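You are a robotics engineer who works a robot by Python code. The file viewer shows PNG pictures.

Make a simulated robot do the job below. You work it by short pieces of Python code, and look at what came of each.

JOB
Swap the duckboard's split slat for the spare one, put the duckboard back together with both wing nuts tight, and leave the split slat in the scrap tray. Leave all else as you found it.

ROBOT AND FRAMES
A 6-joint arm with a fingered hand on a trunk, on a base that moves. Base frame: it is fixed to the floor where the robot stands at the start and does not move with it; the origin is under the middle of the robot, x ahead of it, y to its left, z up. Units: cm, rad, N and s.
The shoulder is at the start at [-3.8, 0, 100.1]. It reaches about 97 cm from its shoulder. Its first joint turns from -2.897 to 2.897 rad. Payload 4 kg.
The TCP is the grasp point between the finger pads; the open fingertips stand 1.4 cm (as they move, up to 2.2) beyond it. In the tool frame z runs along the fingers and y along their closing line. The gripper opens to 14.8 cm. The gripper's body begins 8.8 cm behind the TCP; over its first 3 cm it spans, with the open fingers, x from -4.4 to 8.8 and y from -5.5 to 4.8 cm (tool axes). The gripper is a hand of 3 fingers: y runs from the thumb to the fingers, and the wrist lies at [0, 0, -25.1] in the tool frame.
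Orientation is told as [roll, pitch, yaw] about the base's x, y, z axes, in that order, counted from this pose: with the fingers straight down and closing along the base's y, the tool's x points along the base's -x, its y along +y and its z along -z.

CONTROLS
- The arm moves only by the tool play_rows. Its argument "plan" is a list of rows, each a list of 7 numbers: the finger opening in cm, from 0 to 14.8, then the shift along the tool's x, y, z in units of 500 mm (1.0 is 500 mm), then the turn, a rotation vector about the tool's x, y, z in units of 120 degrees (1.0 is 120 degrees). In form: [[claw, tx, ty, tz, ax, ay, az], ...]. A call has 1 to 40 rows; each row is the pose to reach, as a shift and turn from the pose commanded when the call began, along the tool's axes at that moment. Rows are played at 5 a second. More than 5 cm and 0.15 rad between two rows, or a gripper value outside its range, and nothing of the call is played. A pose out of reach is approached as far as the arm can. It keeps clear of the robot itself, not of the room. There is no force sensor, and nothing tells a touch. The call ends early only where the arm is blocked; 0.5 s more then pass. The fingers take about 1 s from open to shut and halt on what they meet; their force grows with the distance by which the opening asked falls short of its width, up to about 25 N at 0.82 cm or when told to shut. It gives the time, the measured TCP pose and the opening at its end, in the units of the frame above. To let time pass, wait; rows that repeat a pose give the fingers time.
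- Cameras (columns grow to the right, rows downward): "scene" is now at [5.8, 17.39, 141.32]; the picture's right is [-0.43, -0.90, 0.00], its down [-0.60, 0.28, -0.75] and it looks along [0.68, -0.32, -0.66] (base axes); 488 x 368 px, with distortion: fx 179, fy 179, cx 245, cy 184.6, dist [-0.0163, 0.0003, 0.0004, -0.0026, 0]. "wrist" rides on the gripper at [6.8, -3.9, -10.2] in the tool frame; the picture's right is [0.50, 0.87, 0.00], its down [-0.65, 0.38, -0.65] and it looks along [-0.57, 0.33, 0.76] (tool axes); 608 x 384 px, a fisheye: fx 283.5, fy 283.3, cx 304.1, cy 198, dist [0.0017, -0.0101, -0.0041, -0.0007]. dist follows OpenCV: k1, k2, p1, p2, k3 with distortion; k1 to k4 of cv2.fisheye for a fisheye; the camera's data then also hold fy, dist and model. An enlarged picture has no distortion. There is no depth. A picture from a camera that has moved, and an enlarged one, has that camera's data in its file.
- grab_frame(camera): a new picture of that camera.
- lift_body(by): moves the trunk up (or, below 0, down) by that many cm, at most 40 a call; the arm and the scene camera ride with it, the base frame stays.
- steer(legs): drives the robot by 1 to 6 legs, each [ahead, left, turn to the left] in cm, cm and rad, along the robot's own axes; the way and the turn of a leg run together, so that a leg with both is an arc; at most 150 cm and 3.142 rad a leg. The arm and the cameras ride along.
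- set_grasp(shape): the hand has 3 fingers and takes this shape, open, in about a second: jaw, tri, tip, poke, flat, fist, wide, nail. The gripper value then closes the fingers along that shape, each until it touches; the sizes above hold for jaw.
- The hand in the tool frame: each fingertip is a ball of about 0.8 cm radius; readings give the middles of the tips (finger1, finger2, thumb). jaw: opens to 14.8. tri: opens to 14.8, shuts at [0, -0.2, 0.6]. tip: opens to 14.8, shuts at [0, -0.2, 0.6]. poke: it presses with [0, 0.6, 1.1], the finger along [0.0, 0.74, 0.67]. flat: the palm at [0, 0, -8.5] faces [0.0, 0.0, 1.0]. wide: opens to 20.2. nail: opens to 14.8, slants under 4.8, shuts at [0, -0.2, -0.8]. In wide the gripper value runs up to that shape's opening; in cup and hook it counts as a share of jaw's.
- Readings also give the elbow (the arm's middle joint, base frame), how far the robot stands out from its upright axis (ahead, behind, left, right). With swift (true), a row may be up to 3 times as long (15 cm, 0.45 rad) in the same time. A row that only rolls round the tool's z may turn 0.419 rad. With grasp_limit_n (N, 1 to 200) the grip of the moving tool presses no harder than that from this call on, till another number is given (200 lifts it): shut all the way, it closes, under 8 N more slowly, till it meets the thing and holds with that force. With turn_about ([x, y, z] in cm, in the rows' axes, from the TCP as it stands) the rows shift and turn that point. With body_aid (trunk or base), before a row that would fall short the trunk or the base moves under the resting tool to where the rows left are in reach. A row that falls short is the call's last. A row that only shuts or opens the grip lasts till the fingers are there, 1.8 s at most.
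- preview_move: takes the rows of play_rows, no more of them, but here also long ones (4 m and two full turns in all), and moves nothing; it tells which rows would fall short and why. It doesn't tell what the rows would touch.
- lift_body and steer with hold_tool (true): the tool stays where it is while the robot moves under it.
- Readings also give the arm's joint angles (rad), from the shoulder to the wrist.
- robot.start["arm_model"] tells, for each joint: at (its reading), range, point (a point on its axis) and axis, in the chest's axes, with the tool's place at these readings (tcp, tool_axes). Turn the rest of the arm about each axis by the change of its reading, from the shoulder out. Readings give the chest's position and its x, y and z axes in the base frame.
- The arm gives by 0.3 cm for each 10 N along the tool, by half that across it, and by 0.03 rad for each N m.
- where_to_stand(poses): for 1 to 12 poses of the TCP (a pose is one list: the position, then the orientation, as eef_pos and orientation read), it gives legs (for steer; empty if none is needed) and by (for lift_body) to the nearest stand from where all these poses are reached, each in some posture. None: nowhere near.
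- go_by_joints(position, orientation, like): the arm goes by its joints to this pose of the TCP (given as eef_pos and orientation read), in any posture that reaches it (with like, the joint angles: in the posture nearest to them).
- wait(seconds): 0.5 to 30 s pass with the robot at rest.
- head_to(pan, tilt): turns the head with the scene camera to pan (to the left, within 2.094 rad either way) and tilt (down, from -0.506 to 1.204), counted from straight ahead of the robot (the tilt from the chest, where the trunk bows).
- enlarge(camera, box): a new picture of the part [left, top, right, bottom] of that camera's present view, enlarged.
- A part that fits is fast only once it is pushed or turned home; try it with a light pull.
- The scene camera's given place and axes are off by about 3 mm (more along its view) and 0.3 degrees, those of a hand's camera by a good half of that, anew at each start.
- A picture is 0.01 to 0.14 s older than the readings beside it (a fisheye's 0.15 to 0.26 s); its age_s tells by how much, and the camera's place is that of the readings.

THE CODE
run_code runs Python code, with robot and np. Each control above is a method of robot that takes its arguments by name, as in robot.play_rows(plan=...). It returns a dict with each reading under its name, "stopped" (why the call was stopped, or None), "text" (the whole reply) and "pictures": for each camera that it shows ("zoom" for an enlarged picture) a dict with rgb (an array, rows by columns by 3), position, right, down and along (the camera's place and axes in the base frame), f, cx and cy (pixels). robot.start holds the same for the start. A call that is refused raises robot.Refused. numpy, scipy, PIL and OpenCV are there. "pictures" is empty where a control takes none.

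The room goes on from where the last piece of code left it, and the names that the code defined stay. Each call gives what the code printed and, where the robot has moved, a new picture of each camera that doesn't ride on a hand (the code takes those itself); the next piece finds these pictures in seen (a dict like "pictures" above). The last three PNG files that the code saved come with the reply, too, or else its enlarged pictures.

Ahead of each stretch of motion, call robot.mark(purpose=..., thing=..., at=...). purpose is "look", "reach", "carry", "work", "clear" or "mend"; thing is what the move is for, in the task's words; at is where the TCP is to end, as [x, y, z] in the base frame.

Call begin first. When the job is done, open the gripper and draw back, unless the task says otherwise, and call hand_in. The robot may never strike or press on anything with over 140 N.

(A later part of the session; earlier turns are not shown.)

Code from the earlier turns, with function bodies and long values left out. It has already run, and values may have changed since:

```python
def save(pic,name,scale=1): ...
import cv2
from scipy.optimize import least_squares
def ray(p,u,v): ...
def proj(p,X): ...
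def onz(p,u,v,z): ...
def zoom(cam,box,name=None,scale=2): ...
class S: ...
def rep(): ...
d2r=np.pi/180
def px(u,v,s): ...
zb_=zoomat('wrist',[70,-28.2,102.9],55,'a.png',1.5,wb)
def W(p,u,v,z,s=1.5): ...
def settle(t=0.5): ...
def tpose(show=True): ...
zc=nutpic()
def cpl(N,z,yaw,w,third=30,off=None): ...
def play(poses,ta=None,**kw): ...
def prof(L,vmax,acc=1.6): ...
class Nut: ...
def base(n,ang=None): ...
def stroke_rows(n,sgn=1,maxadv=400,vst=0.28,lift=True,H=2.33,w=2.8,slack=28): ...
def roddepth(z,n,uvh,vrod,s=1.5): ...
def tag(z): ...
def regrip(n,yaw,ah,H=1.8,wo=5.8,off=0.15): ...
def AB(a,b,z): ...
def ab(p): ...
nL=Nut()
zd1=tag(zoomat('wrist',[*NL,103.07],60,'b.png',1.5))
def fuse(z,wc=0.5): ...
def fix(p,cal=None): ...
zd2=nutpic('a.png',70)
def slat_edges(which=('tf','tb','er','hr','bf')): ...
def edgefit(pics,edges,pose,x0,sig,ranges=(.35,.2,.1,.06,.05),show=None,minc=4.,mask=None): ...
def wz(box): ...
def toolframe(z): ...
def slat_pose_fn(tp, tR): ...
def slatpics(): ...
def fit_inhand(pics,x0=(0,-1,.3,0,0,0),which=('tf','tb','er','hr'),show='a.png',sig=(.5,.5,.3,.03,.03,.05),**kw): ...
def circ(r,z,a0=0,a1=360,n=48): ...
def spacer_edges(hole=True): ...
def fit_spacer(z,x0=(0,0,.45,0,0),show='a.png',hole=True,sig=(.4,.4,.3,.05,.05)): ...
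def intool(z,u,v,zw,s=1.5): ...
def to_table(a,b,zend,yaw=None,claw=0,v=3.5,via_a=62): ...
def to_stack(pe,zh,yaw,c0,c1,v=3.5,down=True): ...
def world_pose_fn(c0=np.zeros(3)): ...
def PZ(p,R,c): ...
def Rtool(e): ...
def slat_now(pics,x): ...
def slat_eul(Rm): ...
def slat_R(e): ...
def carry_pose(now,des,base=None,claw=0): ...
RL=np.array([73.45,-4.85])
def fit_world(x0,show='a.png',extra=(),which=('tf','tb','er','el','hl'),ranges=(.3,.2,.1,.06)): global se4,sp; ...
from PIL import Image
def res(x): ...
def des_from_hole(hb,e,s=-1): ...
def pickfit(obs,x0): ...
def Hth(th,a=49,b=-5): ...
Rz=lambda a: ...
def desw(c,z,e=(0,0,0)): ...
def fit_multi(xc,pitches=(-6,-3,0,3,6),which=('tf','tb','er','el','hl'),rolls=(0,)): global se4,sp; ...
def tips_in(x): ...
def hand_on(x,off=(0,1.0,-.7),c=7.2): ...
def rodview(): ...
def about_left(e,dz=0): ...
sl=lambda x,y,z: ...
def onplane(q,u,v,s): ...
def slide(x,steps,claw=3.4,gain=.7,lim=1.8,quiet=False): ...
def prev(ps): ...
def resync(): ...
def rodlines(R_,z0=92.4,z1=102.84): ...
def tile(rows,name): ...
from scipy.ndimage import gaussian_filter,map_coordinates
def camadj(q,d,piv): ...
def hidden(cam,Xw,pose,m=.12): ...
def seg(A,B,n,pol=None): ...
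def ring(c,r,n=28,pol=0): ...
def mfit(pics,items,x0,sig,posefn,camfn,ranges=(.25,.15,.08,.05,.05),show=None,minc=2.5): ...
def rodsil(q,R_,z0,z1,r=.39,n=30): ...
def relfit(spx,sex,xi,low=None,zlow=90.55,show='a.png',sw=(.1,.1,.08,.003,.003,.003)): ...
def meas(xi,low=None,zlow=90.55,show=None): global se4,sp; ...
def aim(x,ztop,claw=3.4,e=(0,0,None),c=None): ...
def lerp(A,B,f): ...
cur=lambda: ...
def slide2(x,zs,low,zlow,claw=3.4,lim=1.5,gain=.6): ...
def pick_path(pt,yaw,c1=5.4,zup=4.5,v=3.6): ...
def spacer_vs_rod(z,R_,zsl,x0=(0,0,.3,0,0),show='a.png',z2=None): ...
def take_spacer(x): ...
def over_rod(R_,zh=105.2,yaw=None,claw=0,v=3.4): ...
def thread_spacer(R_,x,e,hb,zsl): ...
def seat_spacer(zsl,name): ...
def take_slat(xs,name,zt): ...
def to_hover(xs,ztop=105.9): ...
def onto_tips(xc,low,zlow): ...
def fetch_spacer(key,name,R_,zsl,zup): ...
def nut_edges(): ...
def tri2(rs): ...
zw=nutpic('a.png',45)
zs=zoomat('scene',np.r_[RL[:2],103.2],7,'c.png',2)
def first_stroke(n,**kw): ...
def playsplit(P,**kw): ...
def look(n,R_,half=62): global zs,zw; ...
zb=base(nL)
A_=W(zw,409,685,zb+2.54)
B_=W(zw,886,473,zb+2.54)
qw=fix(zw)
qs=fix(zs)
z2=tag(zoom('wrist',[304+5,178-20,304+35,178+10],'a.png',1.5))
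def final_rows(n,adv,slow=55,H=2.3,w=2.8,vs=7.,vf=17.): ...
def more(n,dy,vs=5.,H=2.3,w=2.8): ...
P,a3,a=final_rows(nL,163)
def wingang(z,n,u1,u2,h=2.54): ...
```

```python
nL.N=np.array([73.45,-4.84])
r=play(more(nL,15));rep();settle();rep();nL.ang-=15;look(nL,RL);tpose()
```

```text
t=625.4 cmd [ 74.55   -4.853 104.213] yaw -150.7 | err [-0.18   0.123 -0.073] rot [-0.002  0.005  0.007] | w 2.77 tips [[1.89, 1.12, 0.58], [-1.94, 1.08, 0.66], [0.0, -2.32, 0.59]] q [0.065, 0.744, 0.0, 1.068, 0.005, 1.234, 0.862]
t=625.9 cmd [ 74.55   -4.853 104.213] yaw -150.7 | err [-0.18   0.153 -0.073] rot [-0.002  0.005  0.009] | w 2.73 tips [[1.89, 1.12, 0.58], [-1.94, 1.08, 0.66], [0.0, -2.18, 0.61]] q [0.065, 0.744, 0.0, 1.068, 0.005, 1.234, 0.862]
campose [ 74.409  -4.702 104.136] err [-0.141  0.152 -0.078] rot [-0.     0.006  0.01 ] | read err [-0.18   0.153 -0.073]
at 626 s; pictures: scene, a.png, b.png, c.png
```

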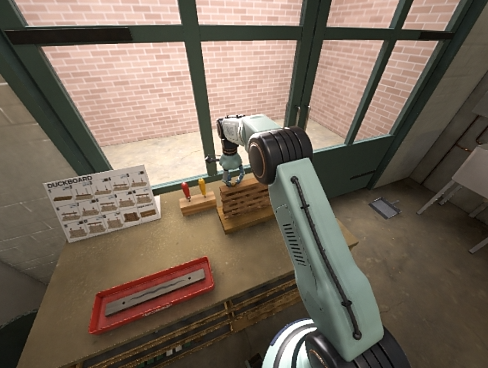

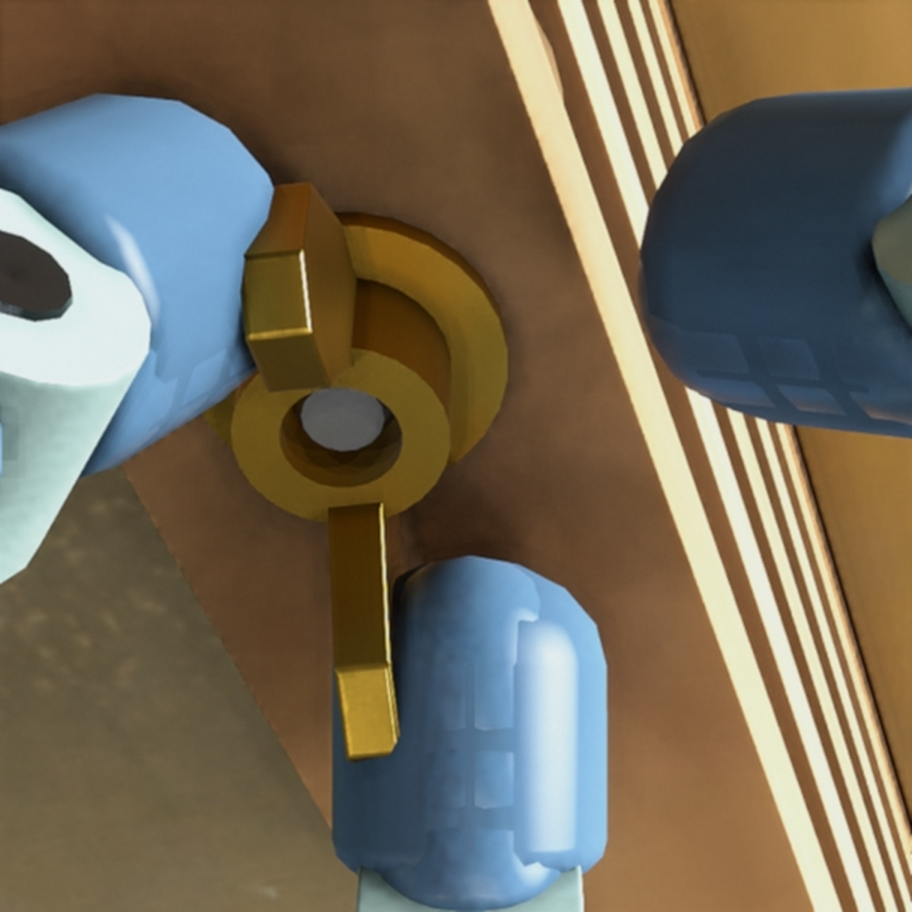

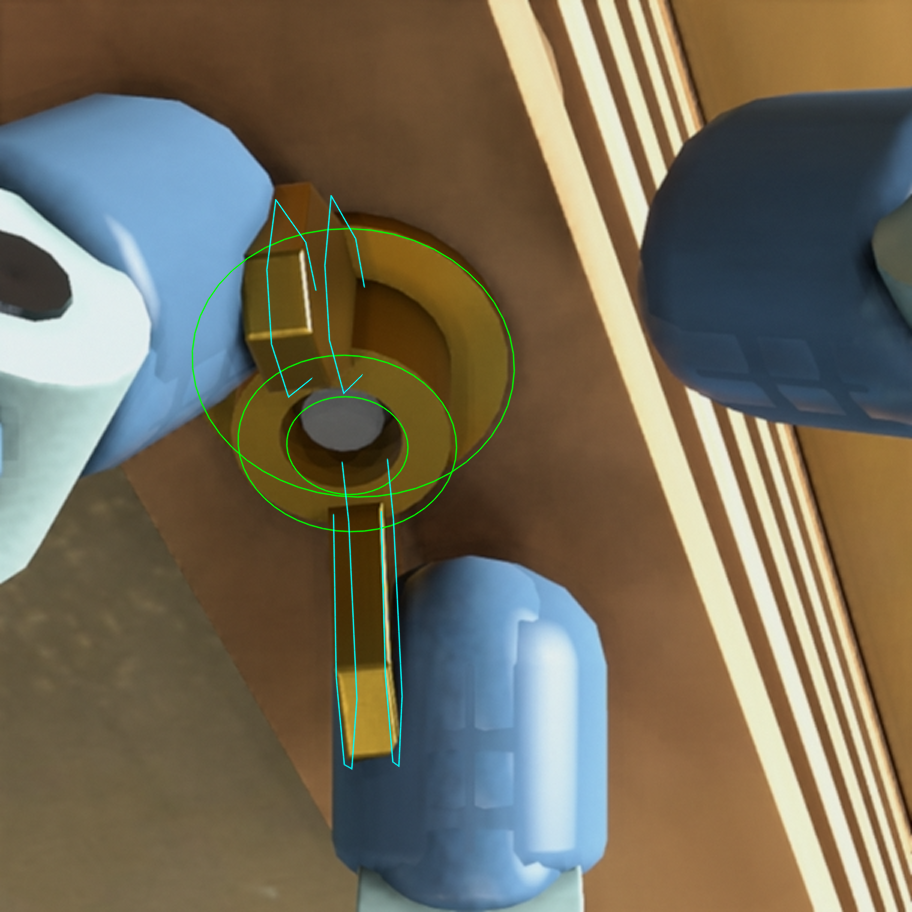

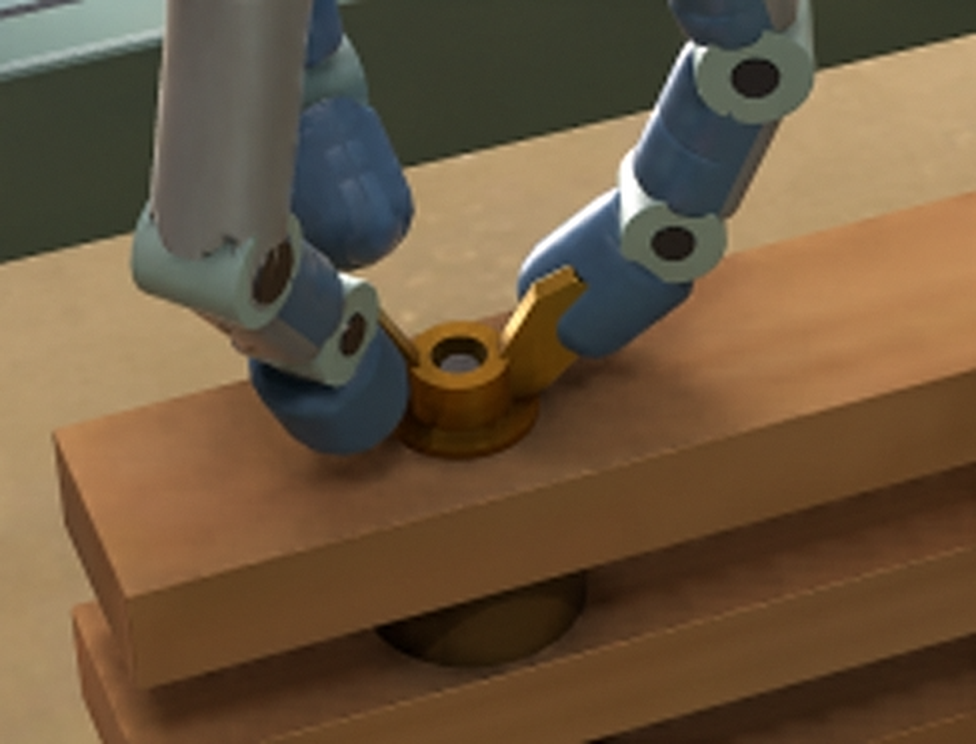

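```python
print(wingang(zw,nL,(280,334),(371,753)))
a_=zoom('scene',[40,165,110,218],'a.png',2)
b_=zoom('scene',[95,165,165,218],'b.png',2)
c_=zoom('scene',[60,192,165,245],'c.png',3)
```

```text
(np.float64(66.60268949398223), array([ 73.449,  -4.75 , 104.448]), np.float64(3.568529892360495))
at 626 s; pictures: a.png, b.png, c.png
```

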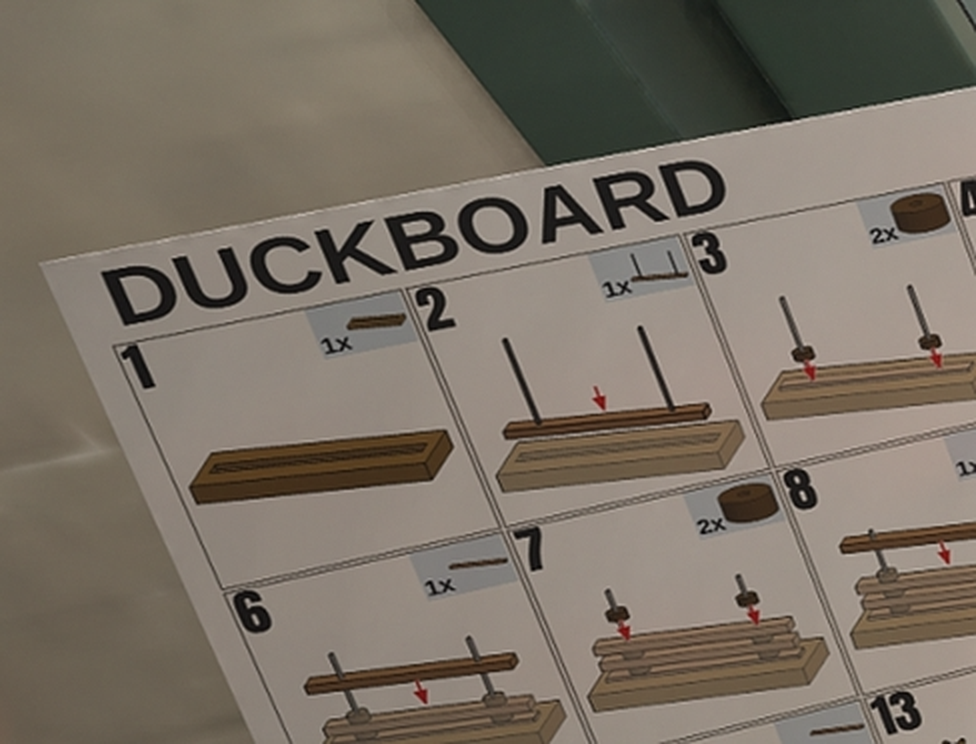

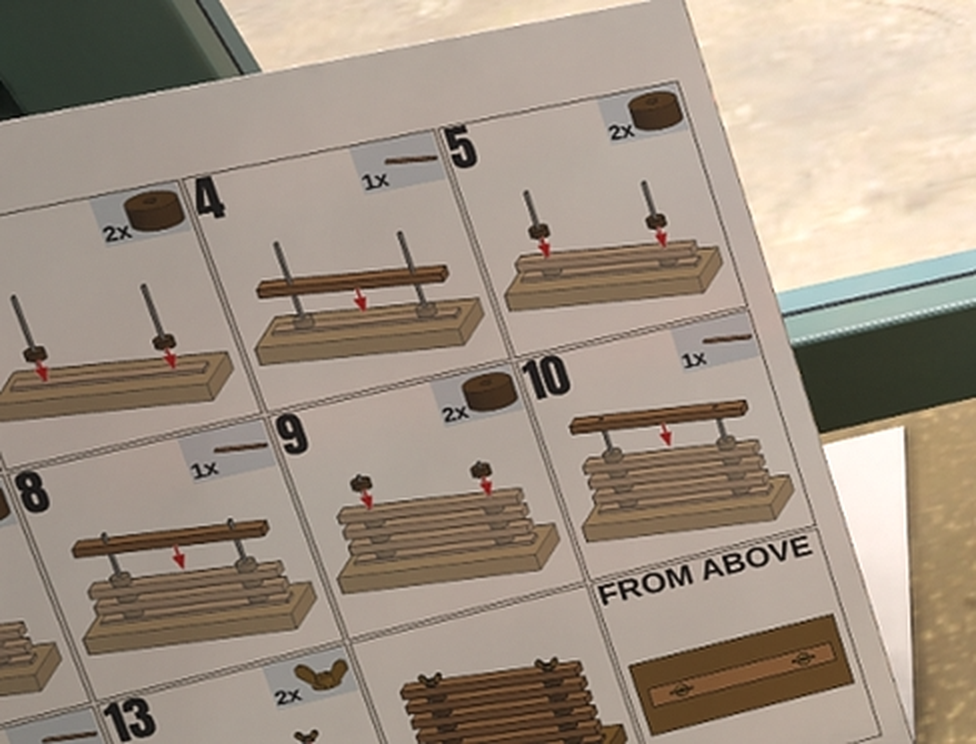

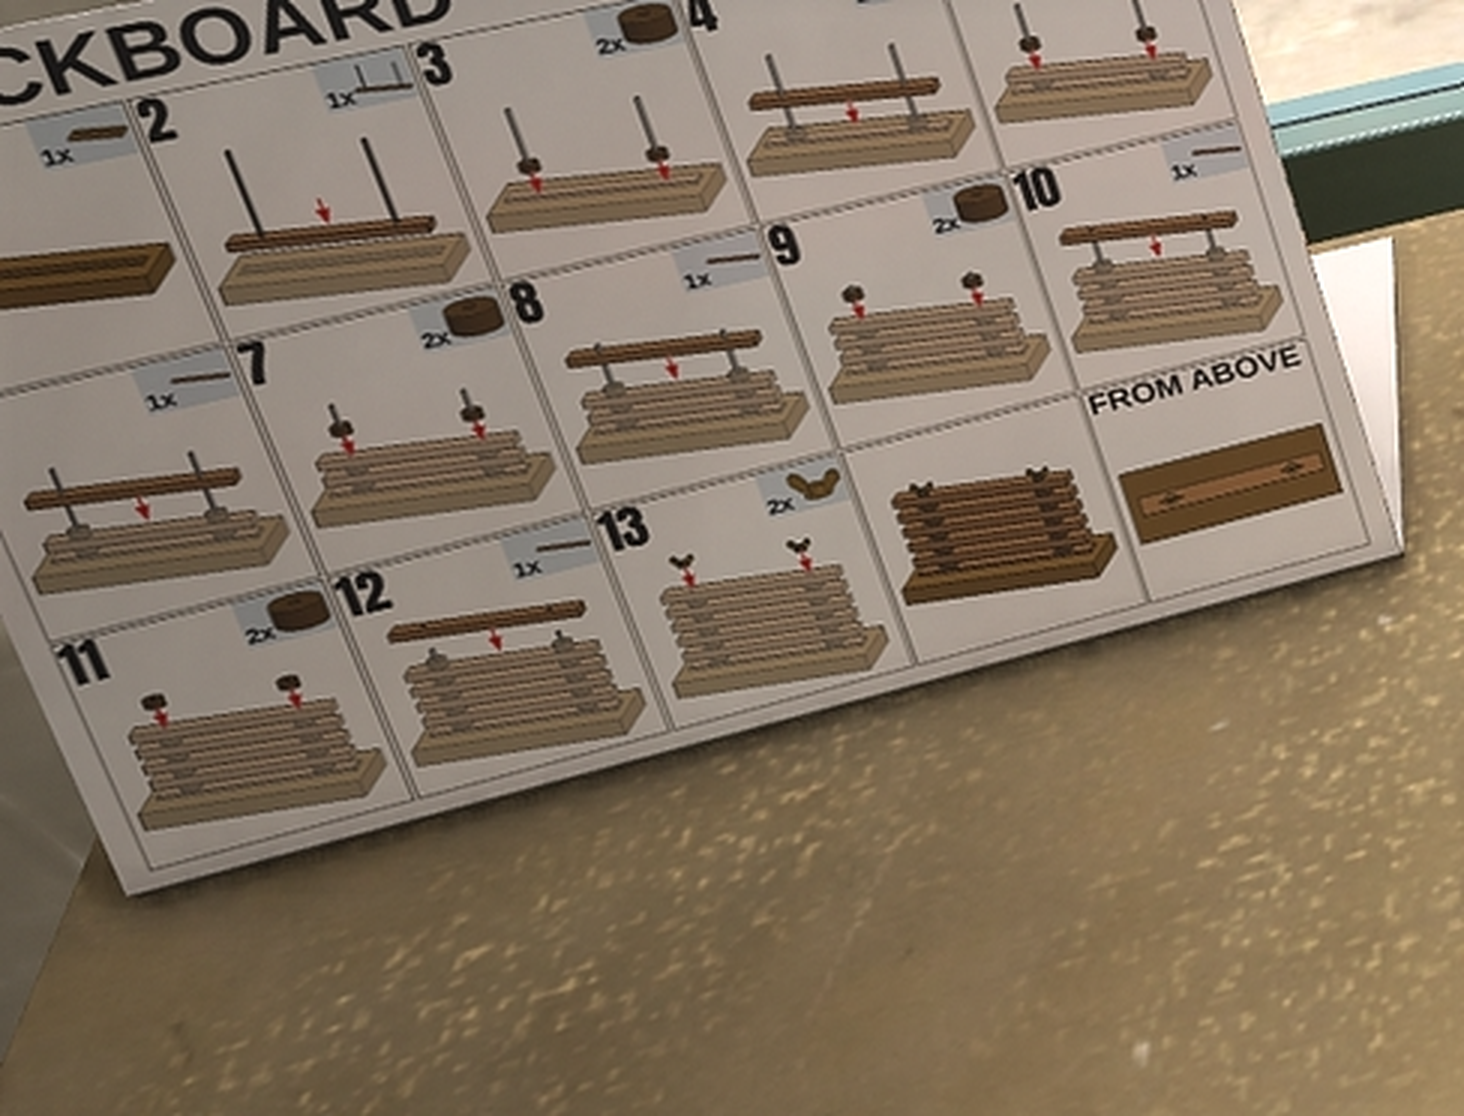

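```python
zprev=zw
r=play(more(nL,18));rep();settle();rep();nL.ang-=18;look(nL,RL);tpose()
```

```text
t=627.3 cmd [ 74.492  -5.193 104.213] yaw -168.7 | err [-0.082  0.143 -0.093] rot [-0.002  0.002  0.007] | w 2.74 tips [[1.89, 1.12, 0.58], [-1.94, 1.08, 0.66], [0.0, -2.18, 0.61]] q [0.07, 0.742, 0.0, 1.073, 0.005, 1.227, 1.173]
t=627.8 cmd [ 74.492  -5.193 104.213] yaw -168.7 | err [-0.082  0.153 -0.093] rot [-0.     0.002  0.008] | w 2.74 tips [[1.89, 1.12, 0.58], [-1.94, 1.08, 0.66], [0.0, -2.18, 0.61]] q [0.07, 0.742, 0.0, 1.073, 0.005, 1.227, 1.173]
campose [ 74.357  -4.976 104.207] err [-0.134  0.216 -0.006] rot [-0.001  0.002  0.008] | read err [-0.082  0.153 -0.093]
at 628 s; pictures: scene, a.png, b.png, c.png
```

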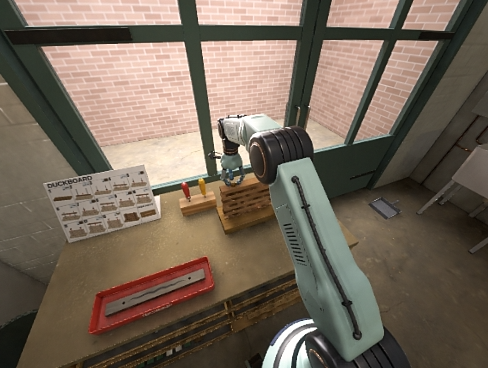

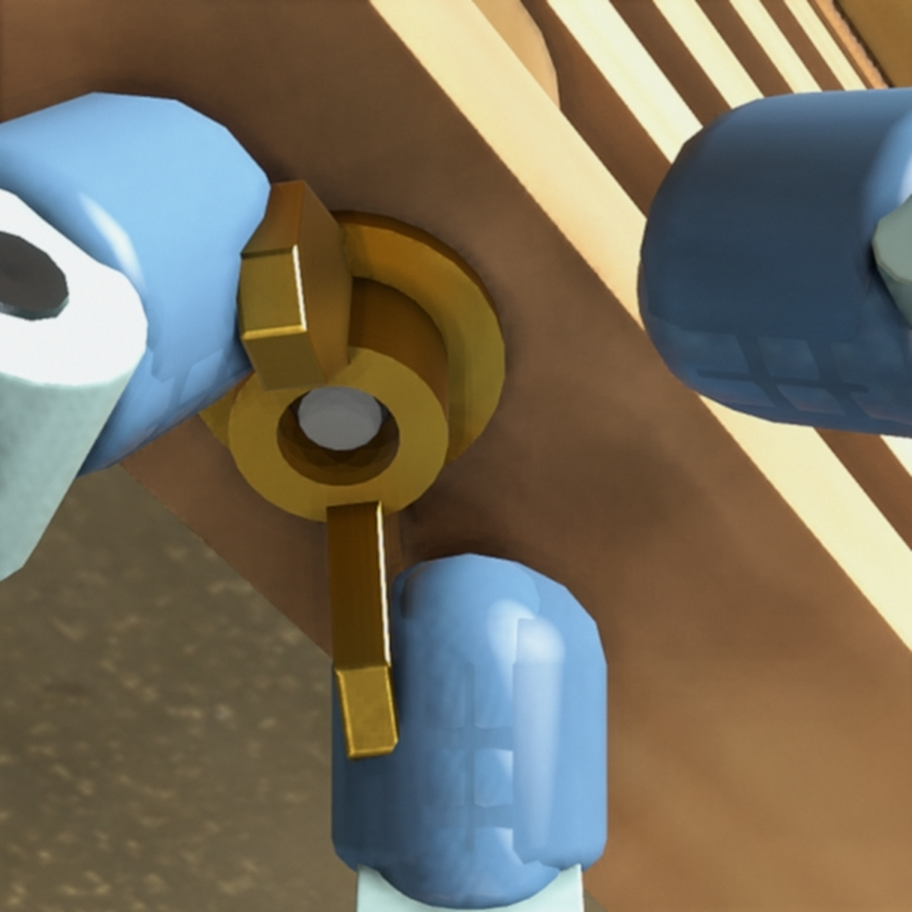

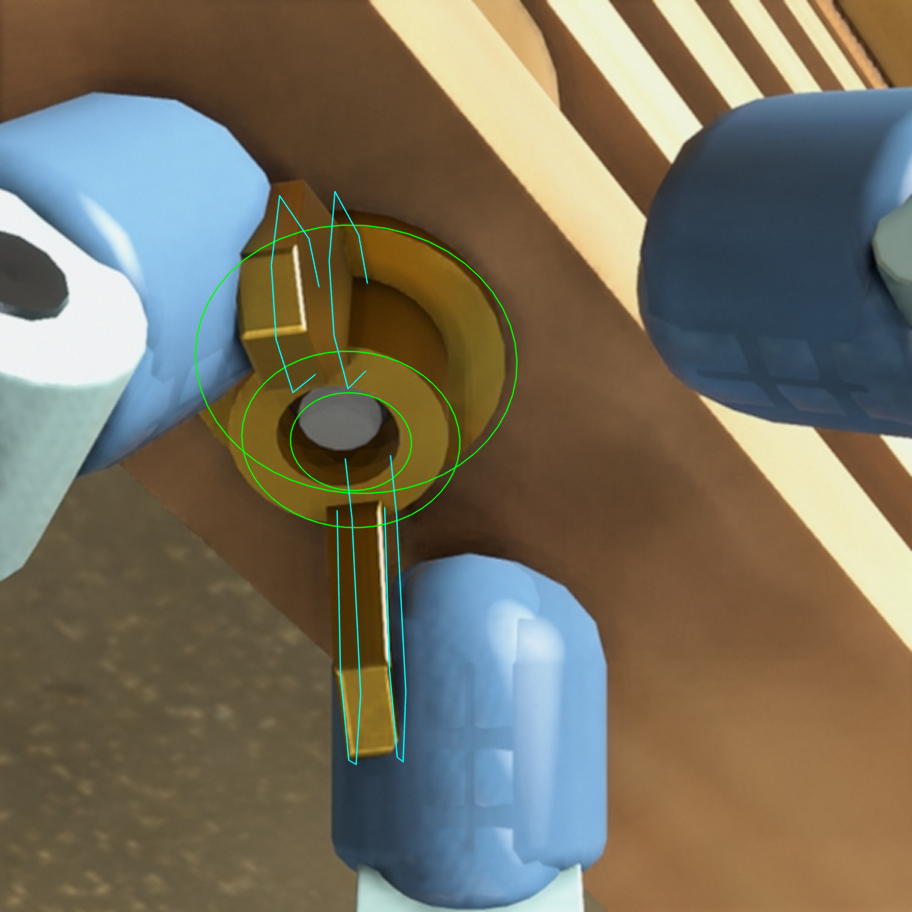

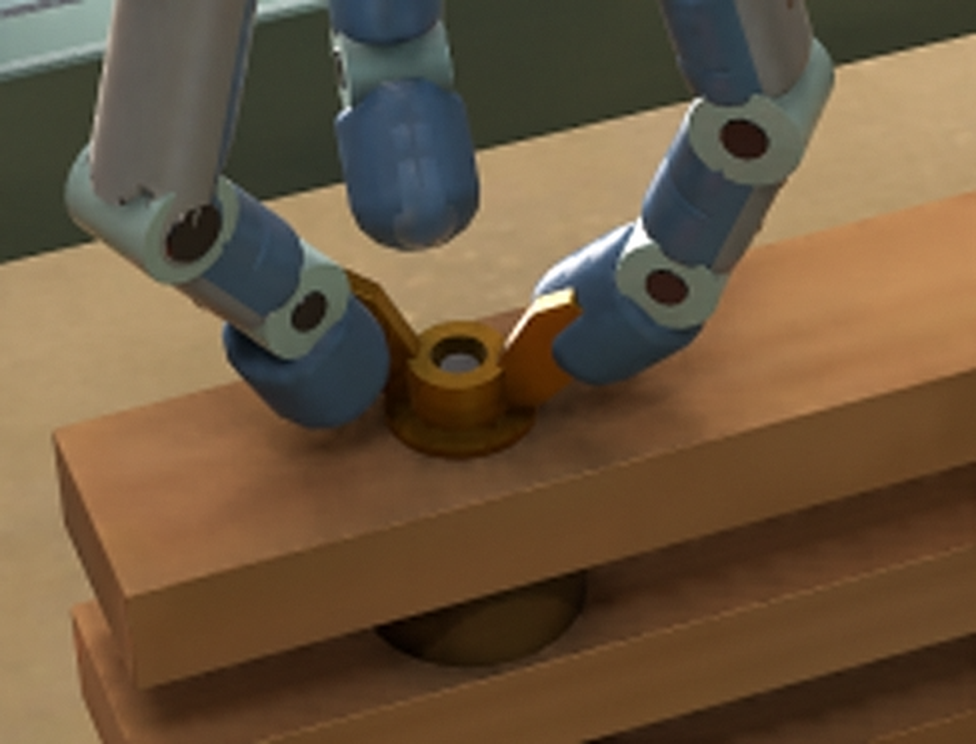

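```python
zprev2=zw
r=play(more(nL,20));rep();settle();rep();nL.ang-=20;look(nL,RL);tpose()
```

```text
t=629.2 cmd [ 74.308  -5.528 104.213] yaw -188.7 | err [-0.078  0.178 -0.023] rot [-0.005  0.002  0.007] | w 2.8 tips [[1.89, 1.12, 0.58], [-1.78, 1.22, 0.62], [0.0, -2.18, 0.61]] q [0.075, 0.74, 0.0, 1.079, 0.005, 1.223, 1.517]
t=629.8 cmd [ 74.308  -5.528 104.213] yaw -188.7 | err [-0.078  0.168 -0.013] rot [-0.003  0.001  0.007] | w 2.78 tips [[1.89, 1.12, 0.58], [-1.98, 1.14, 0.59], [0.0, -2.18, 0.61]] q [0.075, 0.74, 0.0, 1.079, 0.005, 1.225, 1.517]
campose [ 74.231  -5.493 104.101] err [-0.078  0.035 -0.113] rot [-0.003  0.002  0.006] | read err [-0.078  0.168 -0.013]
at 630 s; pictures: scene, a.png, b.png, c.png
```

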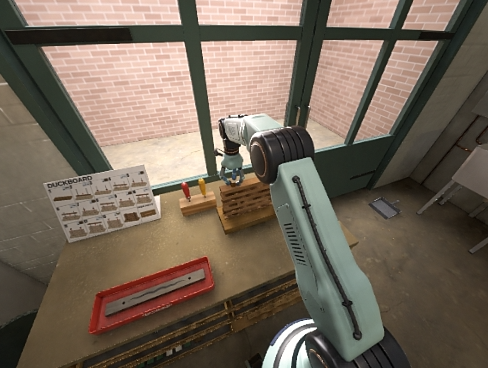

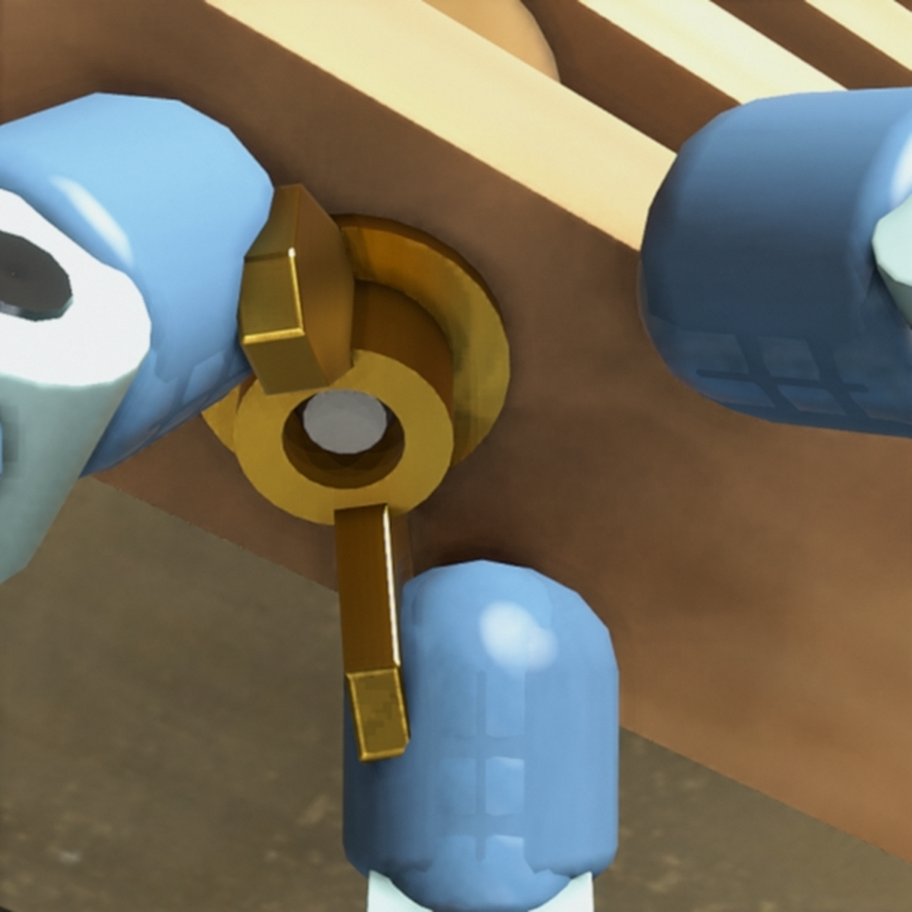

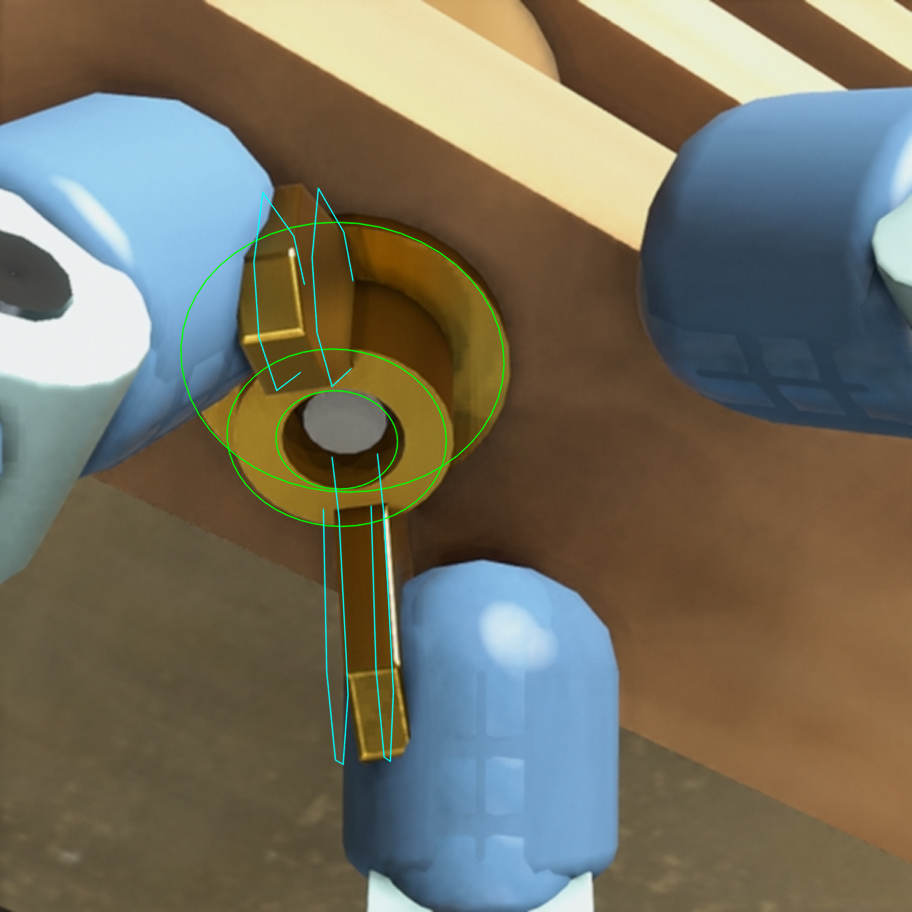

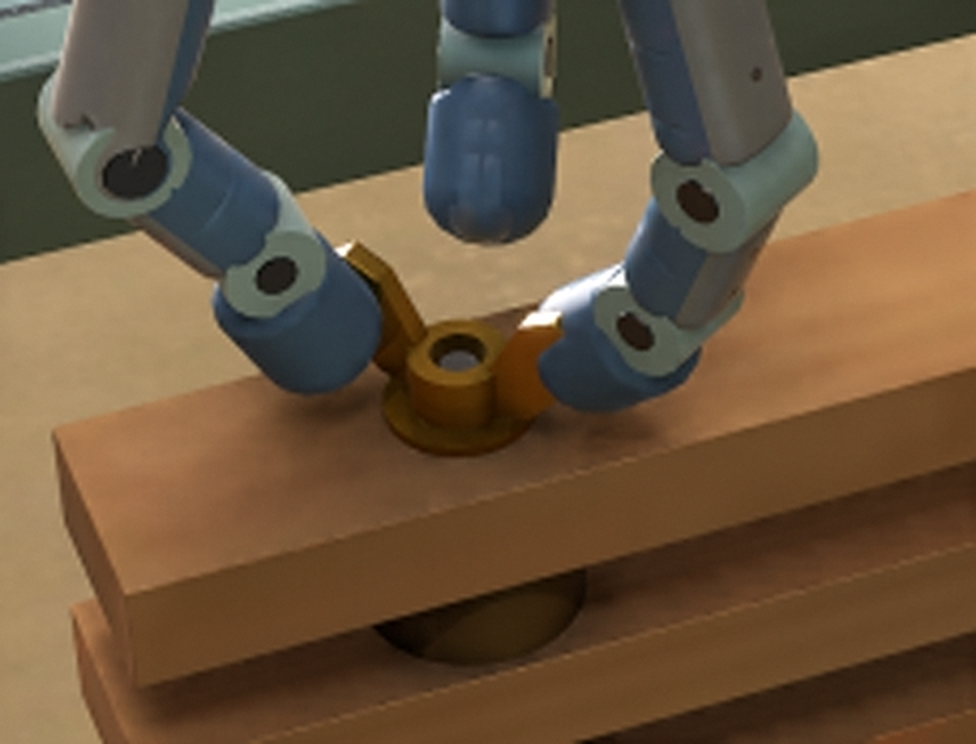

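```python
zprev3=zw
names=['wz1','wz2','za','za2','zb2','zb3','zb_','zb3_','zb4','zc','zc2','zc3','zd1','zd2','zd3','zd4']
rows=[[globals()[k] for k in names[i:i+4]] for i in range(0,16,4)]
tile(rows,'a.png');print(names)
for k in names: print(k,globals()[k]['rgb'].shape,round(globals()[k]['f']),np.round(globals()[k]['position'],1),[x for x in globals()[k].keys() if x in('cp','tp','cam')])
```

```text
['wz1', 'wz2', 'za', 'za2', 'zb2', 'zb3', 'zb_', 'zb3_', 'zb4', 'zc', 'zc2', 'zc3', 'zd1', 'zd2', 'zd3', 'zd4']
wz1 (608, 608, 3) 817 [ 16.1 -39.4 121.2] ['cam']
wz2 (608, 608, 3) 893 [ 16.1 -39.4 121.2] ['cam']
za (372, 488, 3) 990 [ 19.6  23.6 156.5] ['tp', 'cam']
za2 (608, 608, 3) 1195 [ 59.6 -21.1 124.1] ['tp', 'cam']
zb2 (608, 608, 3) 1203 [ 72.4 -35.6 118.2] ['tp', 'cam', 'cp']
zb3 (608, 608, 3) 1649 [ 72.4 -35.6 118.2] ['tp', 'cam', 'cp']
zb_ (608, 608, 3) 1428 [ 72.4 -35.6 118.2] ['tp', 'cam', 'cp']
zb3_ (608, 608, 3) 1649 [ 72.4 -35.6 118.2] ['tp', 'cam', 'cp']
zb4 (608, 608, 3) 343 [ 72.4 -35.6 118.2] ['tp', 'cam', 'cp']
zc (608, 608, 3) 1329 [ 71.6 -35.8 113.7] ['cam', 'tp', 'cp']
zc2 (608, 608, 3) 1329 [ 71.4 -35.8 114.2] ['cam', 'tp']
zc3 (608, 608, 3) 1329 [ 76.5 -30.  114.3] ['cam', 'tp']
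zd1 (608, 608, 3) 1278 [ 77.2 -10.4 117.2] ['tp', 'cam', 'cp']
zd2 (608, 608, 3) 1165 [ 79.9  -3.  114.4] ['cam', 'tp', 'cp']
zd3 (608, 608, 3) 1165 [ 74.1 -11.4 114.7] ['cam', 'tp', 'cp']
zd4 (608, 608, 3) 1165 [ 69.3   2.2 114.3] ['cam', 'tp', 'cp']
at 630 s; pictures: a.png
```

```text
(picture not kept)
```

```python
def depthfit(z,c0,d0=.23,show=None,rt=None):
    q=fix(z);im=gaussian_filter(np.asarray(z['rgb']).astype(float),(.8,.8,0))
    sat=im[...,2]-0.0*im[...,0]   # blue channel: steel bright, brass dark
    lum=im[...,0]+im[...,1]
    h=np.r_[c0[:2]-q['position'][:2]];a0=np.arctan2(h[1],h[0])
    x=np.array([c0[0],c0[1],d0,.43,.3]);zt=c0[2]
    def edges(cen,r,th,ch,sgn,rg):
        U=np.stack([np.cos(th),np.sin(th),0*th],1);s=np.linspace(-rg,rg,41);out=[]
        for u in U:
            pts=proj(q,cen+(r+s)[:,None]*u);pr=map_coordinates(ch,[pts[:,1],pts[:,0]],order=3,prefilter=False)
            g=np.gradient(pr)*sgn;k=int(np.argmax(g))
            if k in(0,40) or g[k]<=0: continue
            w=np.clip(g-.5*g[k],0,None);lo=k;hi=k
            while lo>0 and w[lo]>0: lo-=1
            while hi<40 and w[hi]>0: hi+=1
            sk=(w[lo:hi+1]@s[lo:hi+1])/w[lo:hi+1].sum();out.append(proj(q,cen+(r+sk)*u)[0])
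        return np.array(out)
    for rg in(.09,.06,.05):
        cen=np.array([x[0],x[1],zt])
        E1=edges(cen,x[3],a0+np.radians(np.r_[np.linspace(-130,130,50)]),lum,1,rg)
        E2=edges(cen-[0,0,x[2]],x[4],a0+np.radians(np.linspace(-85,85,35)),sat,-1,rg)
        def res(x):
            A=np.array([onz(q,*e,zt) for e in E1]);B=np.array([onz(q,*e,zt-x[2]) for e in E2])
            return np.r_[np.linalg.norm(A[:,:2]-x[:2],axis=1)-x[3],np.linalg.norm(B[:,:2]-x[:2],axis=1)-x[4],0 if rt is None else 10*(x[4]-rt)]
        s_=least_squares(res,x,loss='cauchy',f_scale=.004);x=s_.x
    if show is not None:
        I=cv2.resize(np.asarray(z['rgb']).astype(np.uint8),None,fx=4,fy=4,interpolation=cv2.INTER_CUBIC).copy()
        for e in np.r_[E1,E2]: cv2.circle(I,(int((e[0]+.5)*4),int((e[1]+.5)*4)),2,(0,255,0),-1)
        u=((proj(q,np.r_[x[:2],zt])[0]+.5)*4).astype(int);show.append({'rgb':I[u[1]-250:u[1]+250,u[0]-250:u[0]+250]})
    return x,np.median(np.abs(res(x)))
sh=[]
for nm,z_,uv in [('zb_',zb_,(1285-966,753-483)),('zc',zc,(728-483,1199-966)),('zd1',zd1,(255,1719-1449)),('zd2',zd2,(733-483,1594-1449))]:
    c0=W(z_,uv[0]*608/483,uv[1]*608/483,103.07,1)
    print(nm,depthfit(z_,c0,show=sh))
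for nm,z_,uv in [('82',zprev,(345,439)),('66',zprev2,(341,437)),('49',zprev3,(344,438))]:
    c0=W(z_,*uv,103.07)
    print(nm,depthfit(z_,c0,show=sh))
sh.append(sh[-1]);tile([sh[:4],sh[4:]],'a.png')
```

```text
zb_ (array([ 68.89 , -28.3  ,   0.254,   0.435,   0.3  ]), np.float64(0.00090550343005108))
zc (array([ 69.034, -28.28 ,   0.253,   0.435,   0.299]), np.float64(0.0009709449435389705))
zd1 (array([73.393, -4.661,  0.28 ,  0.438,  0.303]), np.float64(0.0007898239263433859))
zd2 (array([73.343, -4.736,  0.297,  0.438,  0.302]), np.float64(0.0010028399591367754))
82 (array([73.448, -4.758,  0.257,  0.434,  0.297]), np.float64(0.0009731463527088702))
66 (array([73.431, -4.739,  0.251,  0.435,  0.298]), np.float64(0.0010000983723087997))
49 (array([73.482, -4.88 ,  0.244,  0.434,  0.298]), np.float64(0.0009064580082074336))
at 630 s; pictures: a.png
```

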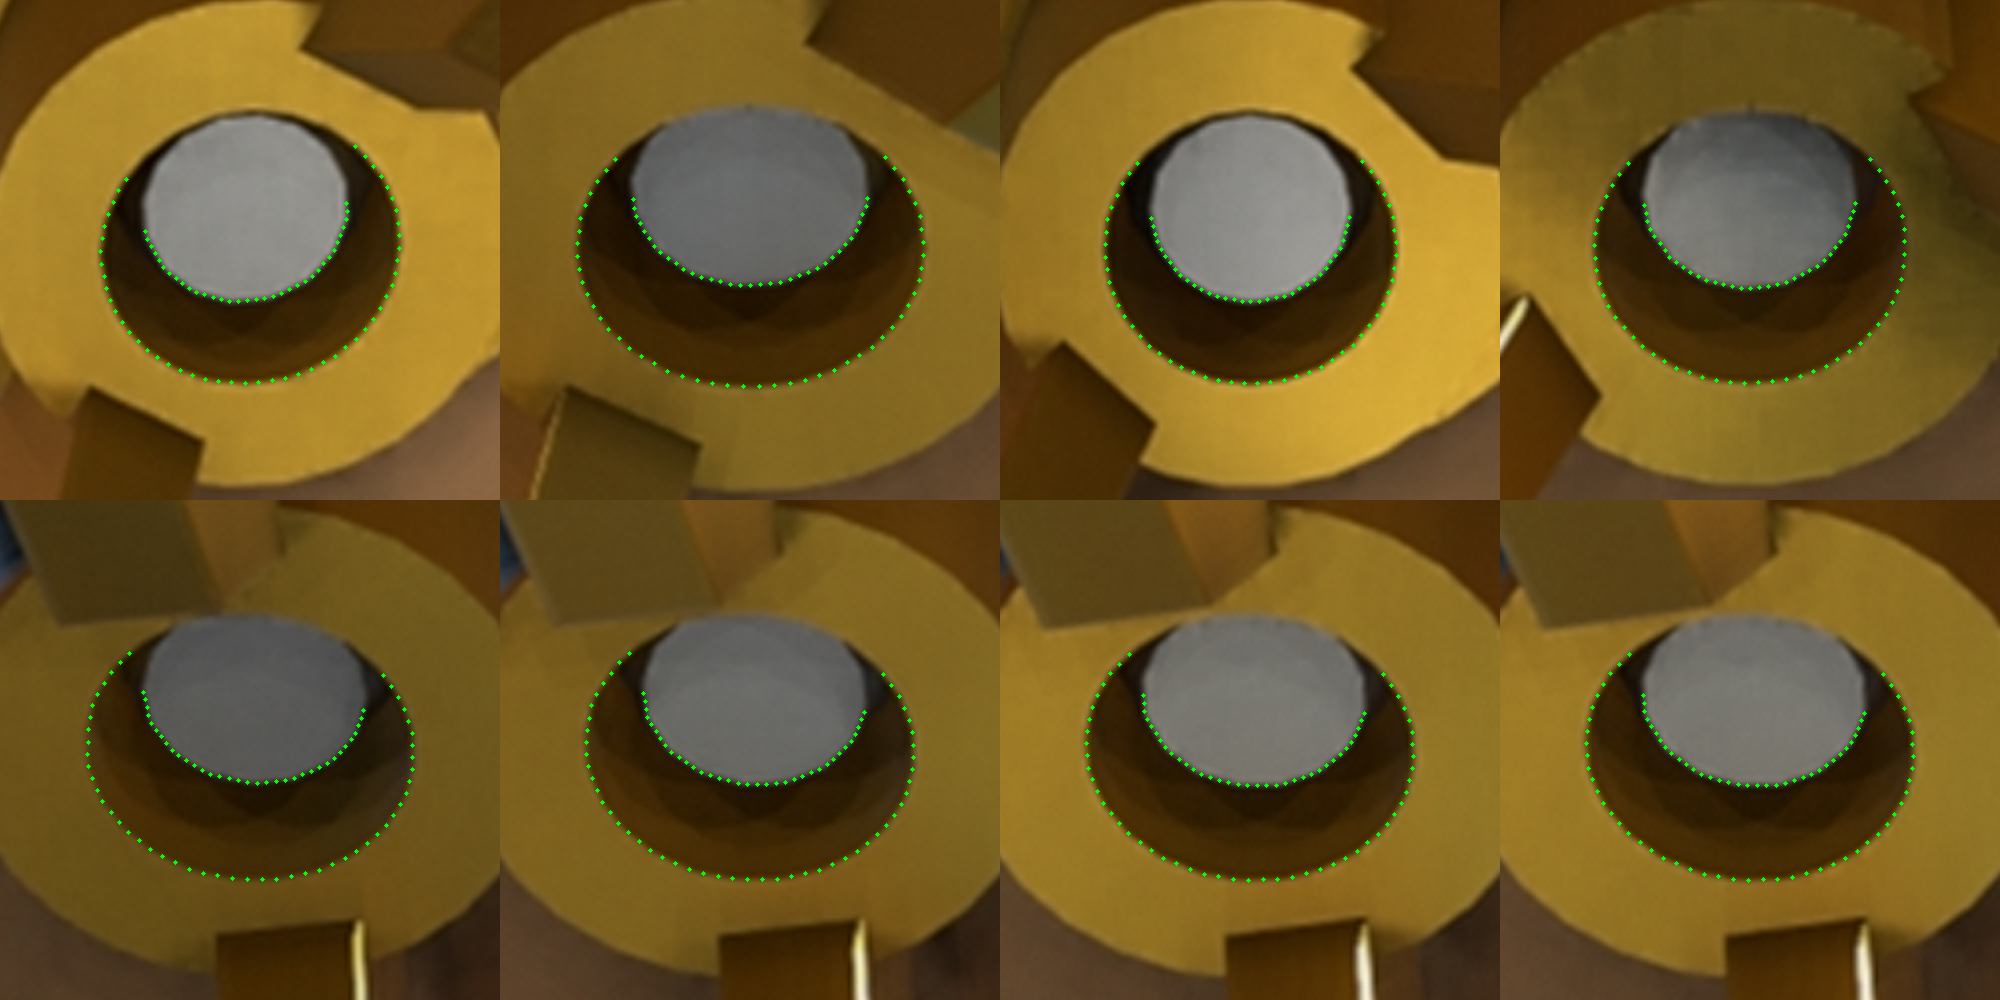

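```python
def unwrap(z,x,zt=103.07):
    q=fix(z);im=np.asarray(z['rgb']).astype(float)
    h=x[:2]-q['position'][:2];a0=np.arctan2(-h[1],-h[0])
    th=a0+np.radians(np.linspace(-60,60,600));hh=np.linspace(-.7,-1.5,400)
    TH,HH=np.meshgrid(th,hh);R_=1.2*x[3]/.435
    X=np.stack([x[0]+R_*np.cos(TH),x[1]+R_*np.sin(TH),zt+HH*x[3]/.435],-1).reshape(-1,3);u=proj(q,X)
    o=np.stack([map_coordinates(im[...,c],[u[:,1],u[:,0]],order=3) for c in range(3)],-1).reshape(400,600,3)
    o=np.clip(o*1.8,0,255).astype(np.uint8).copy()
    for k in range(0,400,50): o[k,:20]=255;o[k,290:310]=255
    return o
zn=tag(zoom('wrist',[304-50,178-45,304+10,178+15]));zn['cam']='wrist'
ims=[]
for nm,z_,uv in [('zb_',zb_,((1285-966)*608/483,(753-483)*608/483)),('zc',zc,((728-483)*608/483,(1199-966)*608/483)),('zd1',zd1,(255*608/483,(1719-1449)*608/483)),('zd2',zd2,((733-483)*608/483,(1594-1449)*608/483)),('z2',z2,(477/1.5,474/1.5)),('66',zprev,(345/1.5,439/1.5)),('49',zprev2,(341/1.5,437/1.5)),('30',zprev3,(344/1.5,438/1.5))]:
    x,e=depthfit(z_,W(z_,*uv,103.07,1),d0=.28);print(nm,x);ims.append(unwrap(z_,x))
u=proj(fix(zn),np.r_[73.46,-4.85,103.07])[0];x,e=depthfit(zn,np.r_[73.46,-4.85,103.07]);print(x);ims.append(unwrap(zn,x))
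Image.fromarray(np.concatenate([np.concatenate(ims[i:i+3],1) for i in(0,3,6)],0)).save('a.png')
save(zn,'b.png',1.5)
```

```text
zb_ [ 68.89  -28.3     0.254   0.435   0.3  ]
zc [ 69.034 -28.28    0.253   0.435   0.299]
zd1 [73.393 -4.661  0.28   0.438  0.303]
zd2 [73.343 -4.736  0.297  0.438  0.302]
z2 [73.323 -4.72   0.321  0.439  0.3  ]
66 [73.448 -4.758  0.257  0.434  0.297]
49 [73.431 -4.739  0.251  0.435  0.298]
30 [73.482 -4.88   0.244  0.434  0.298]
[73.48  -4.884  0.244  0.435  0.296]
at 630 s; pictures: a.png, b.png
```

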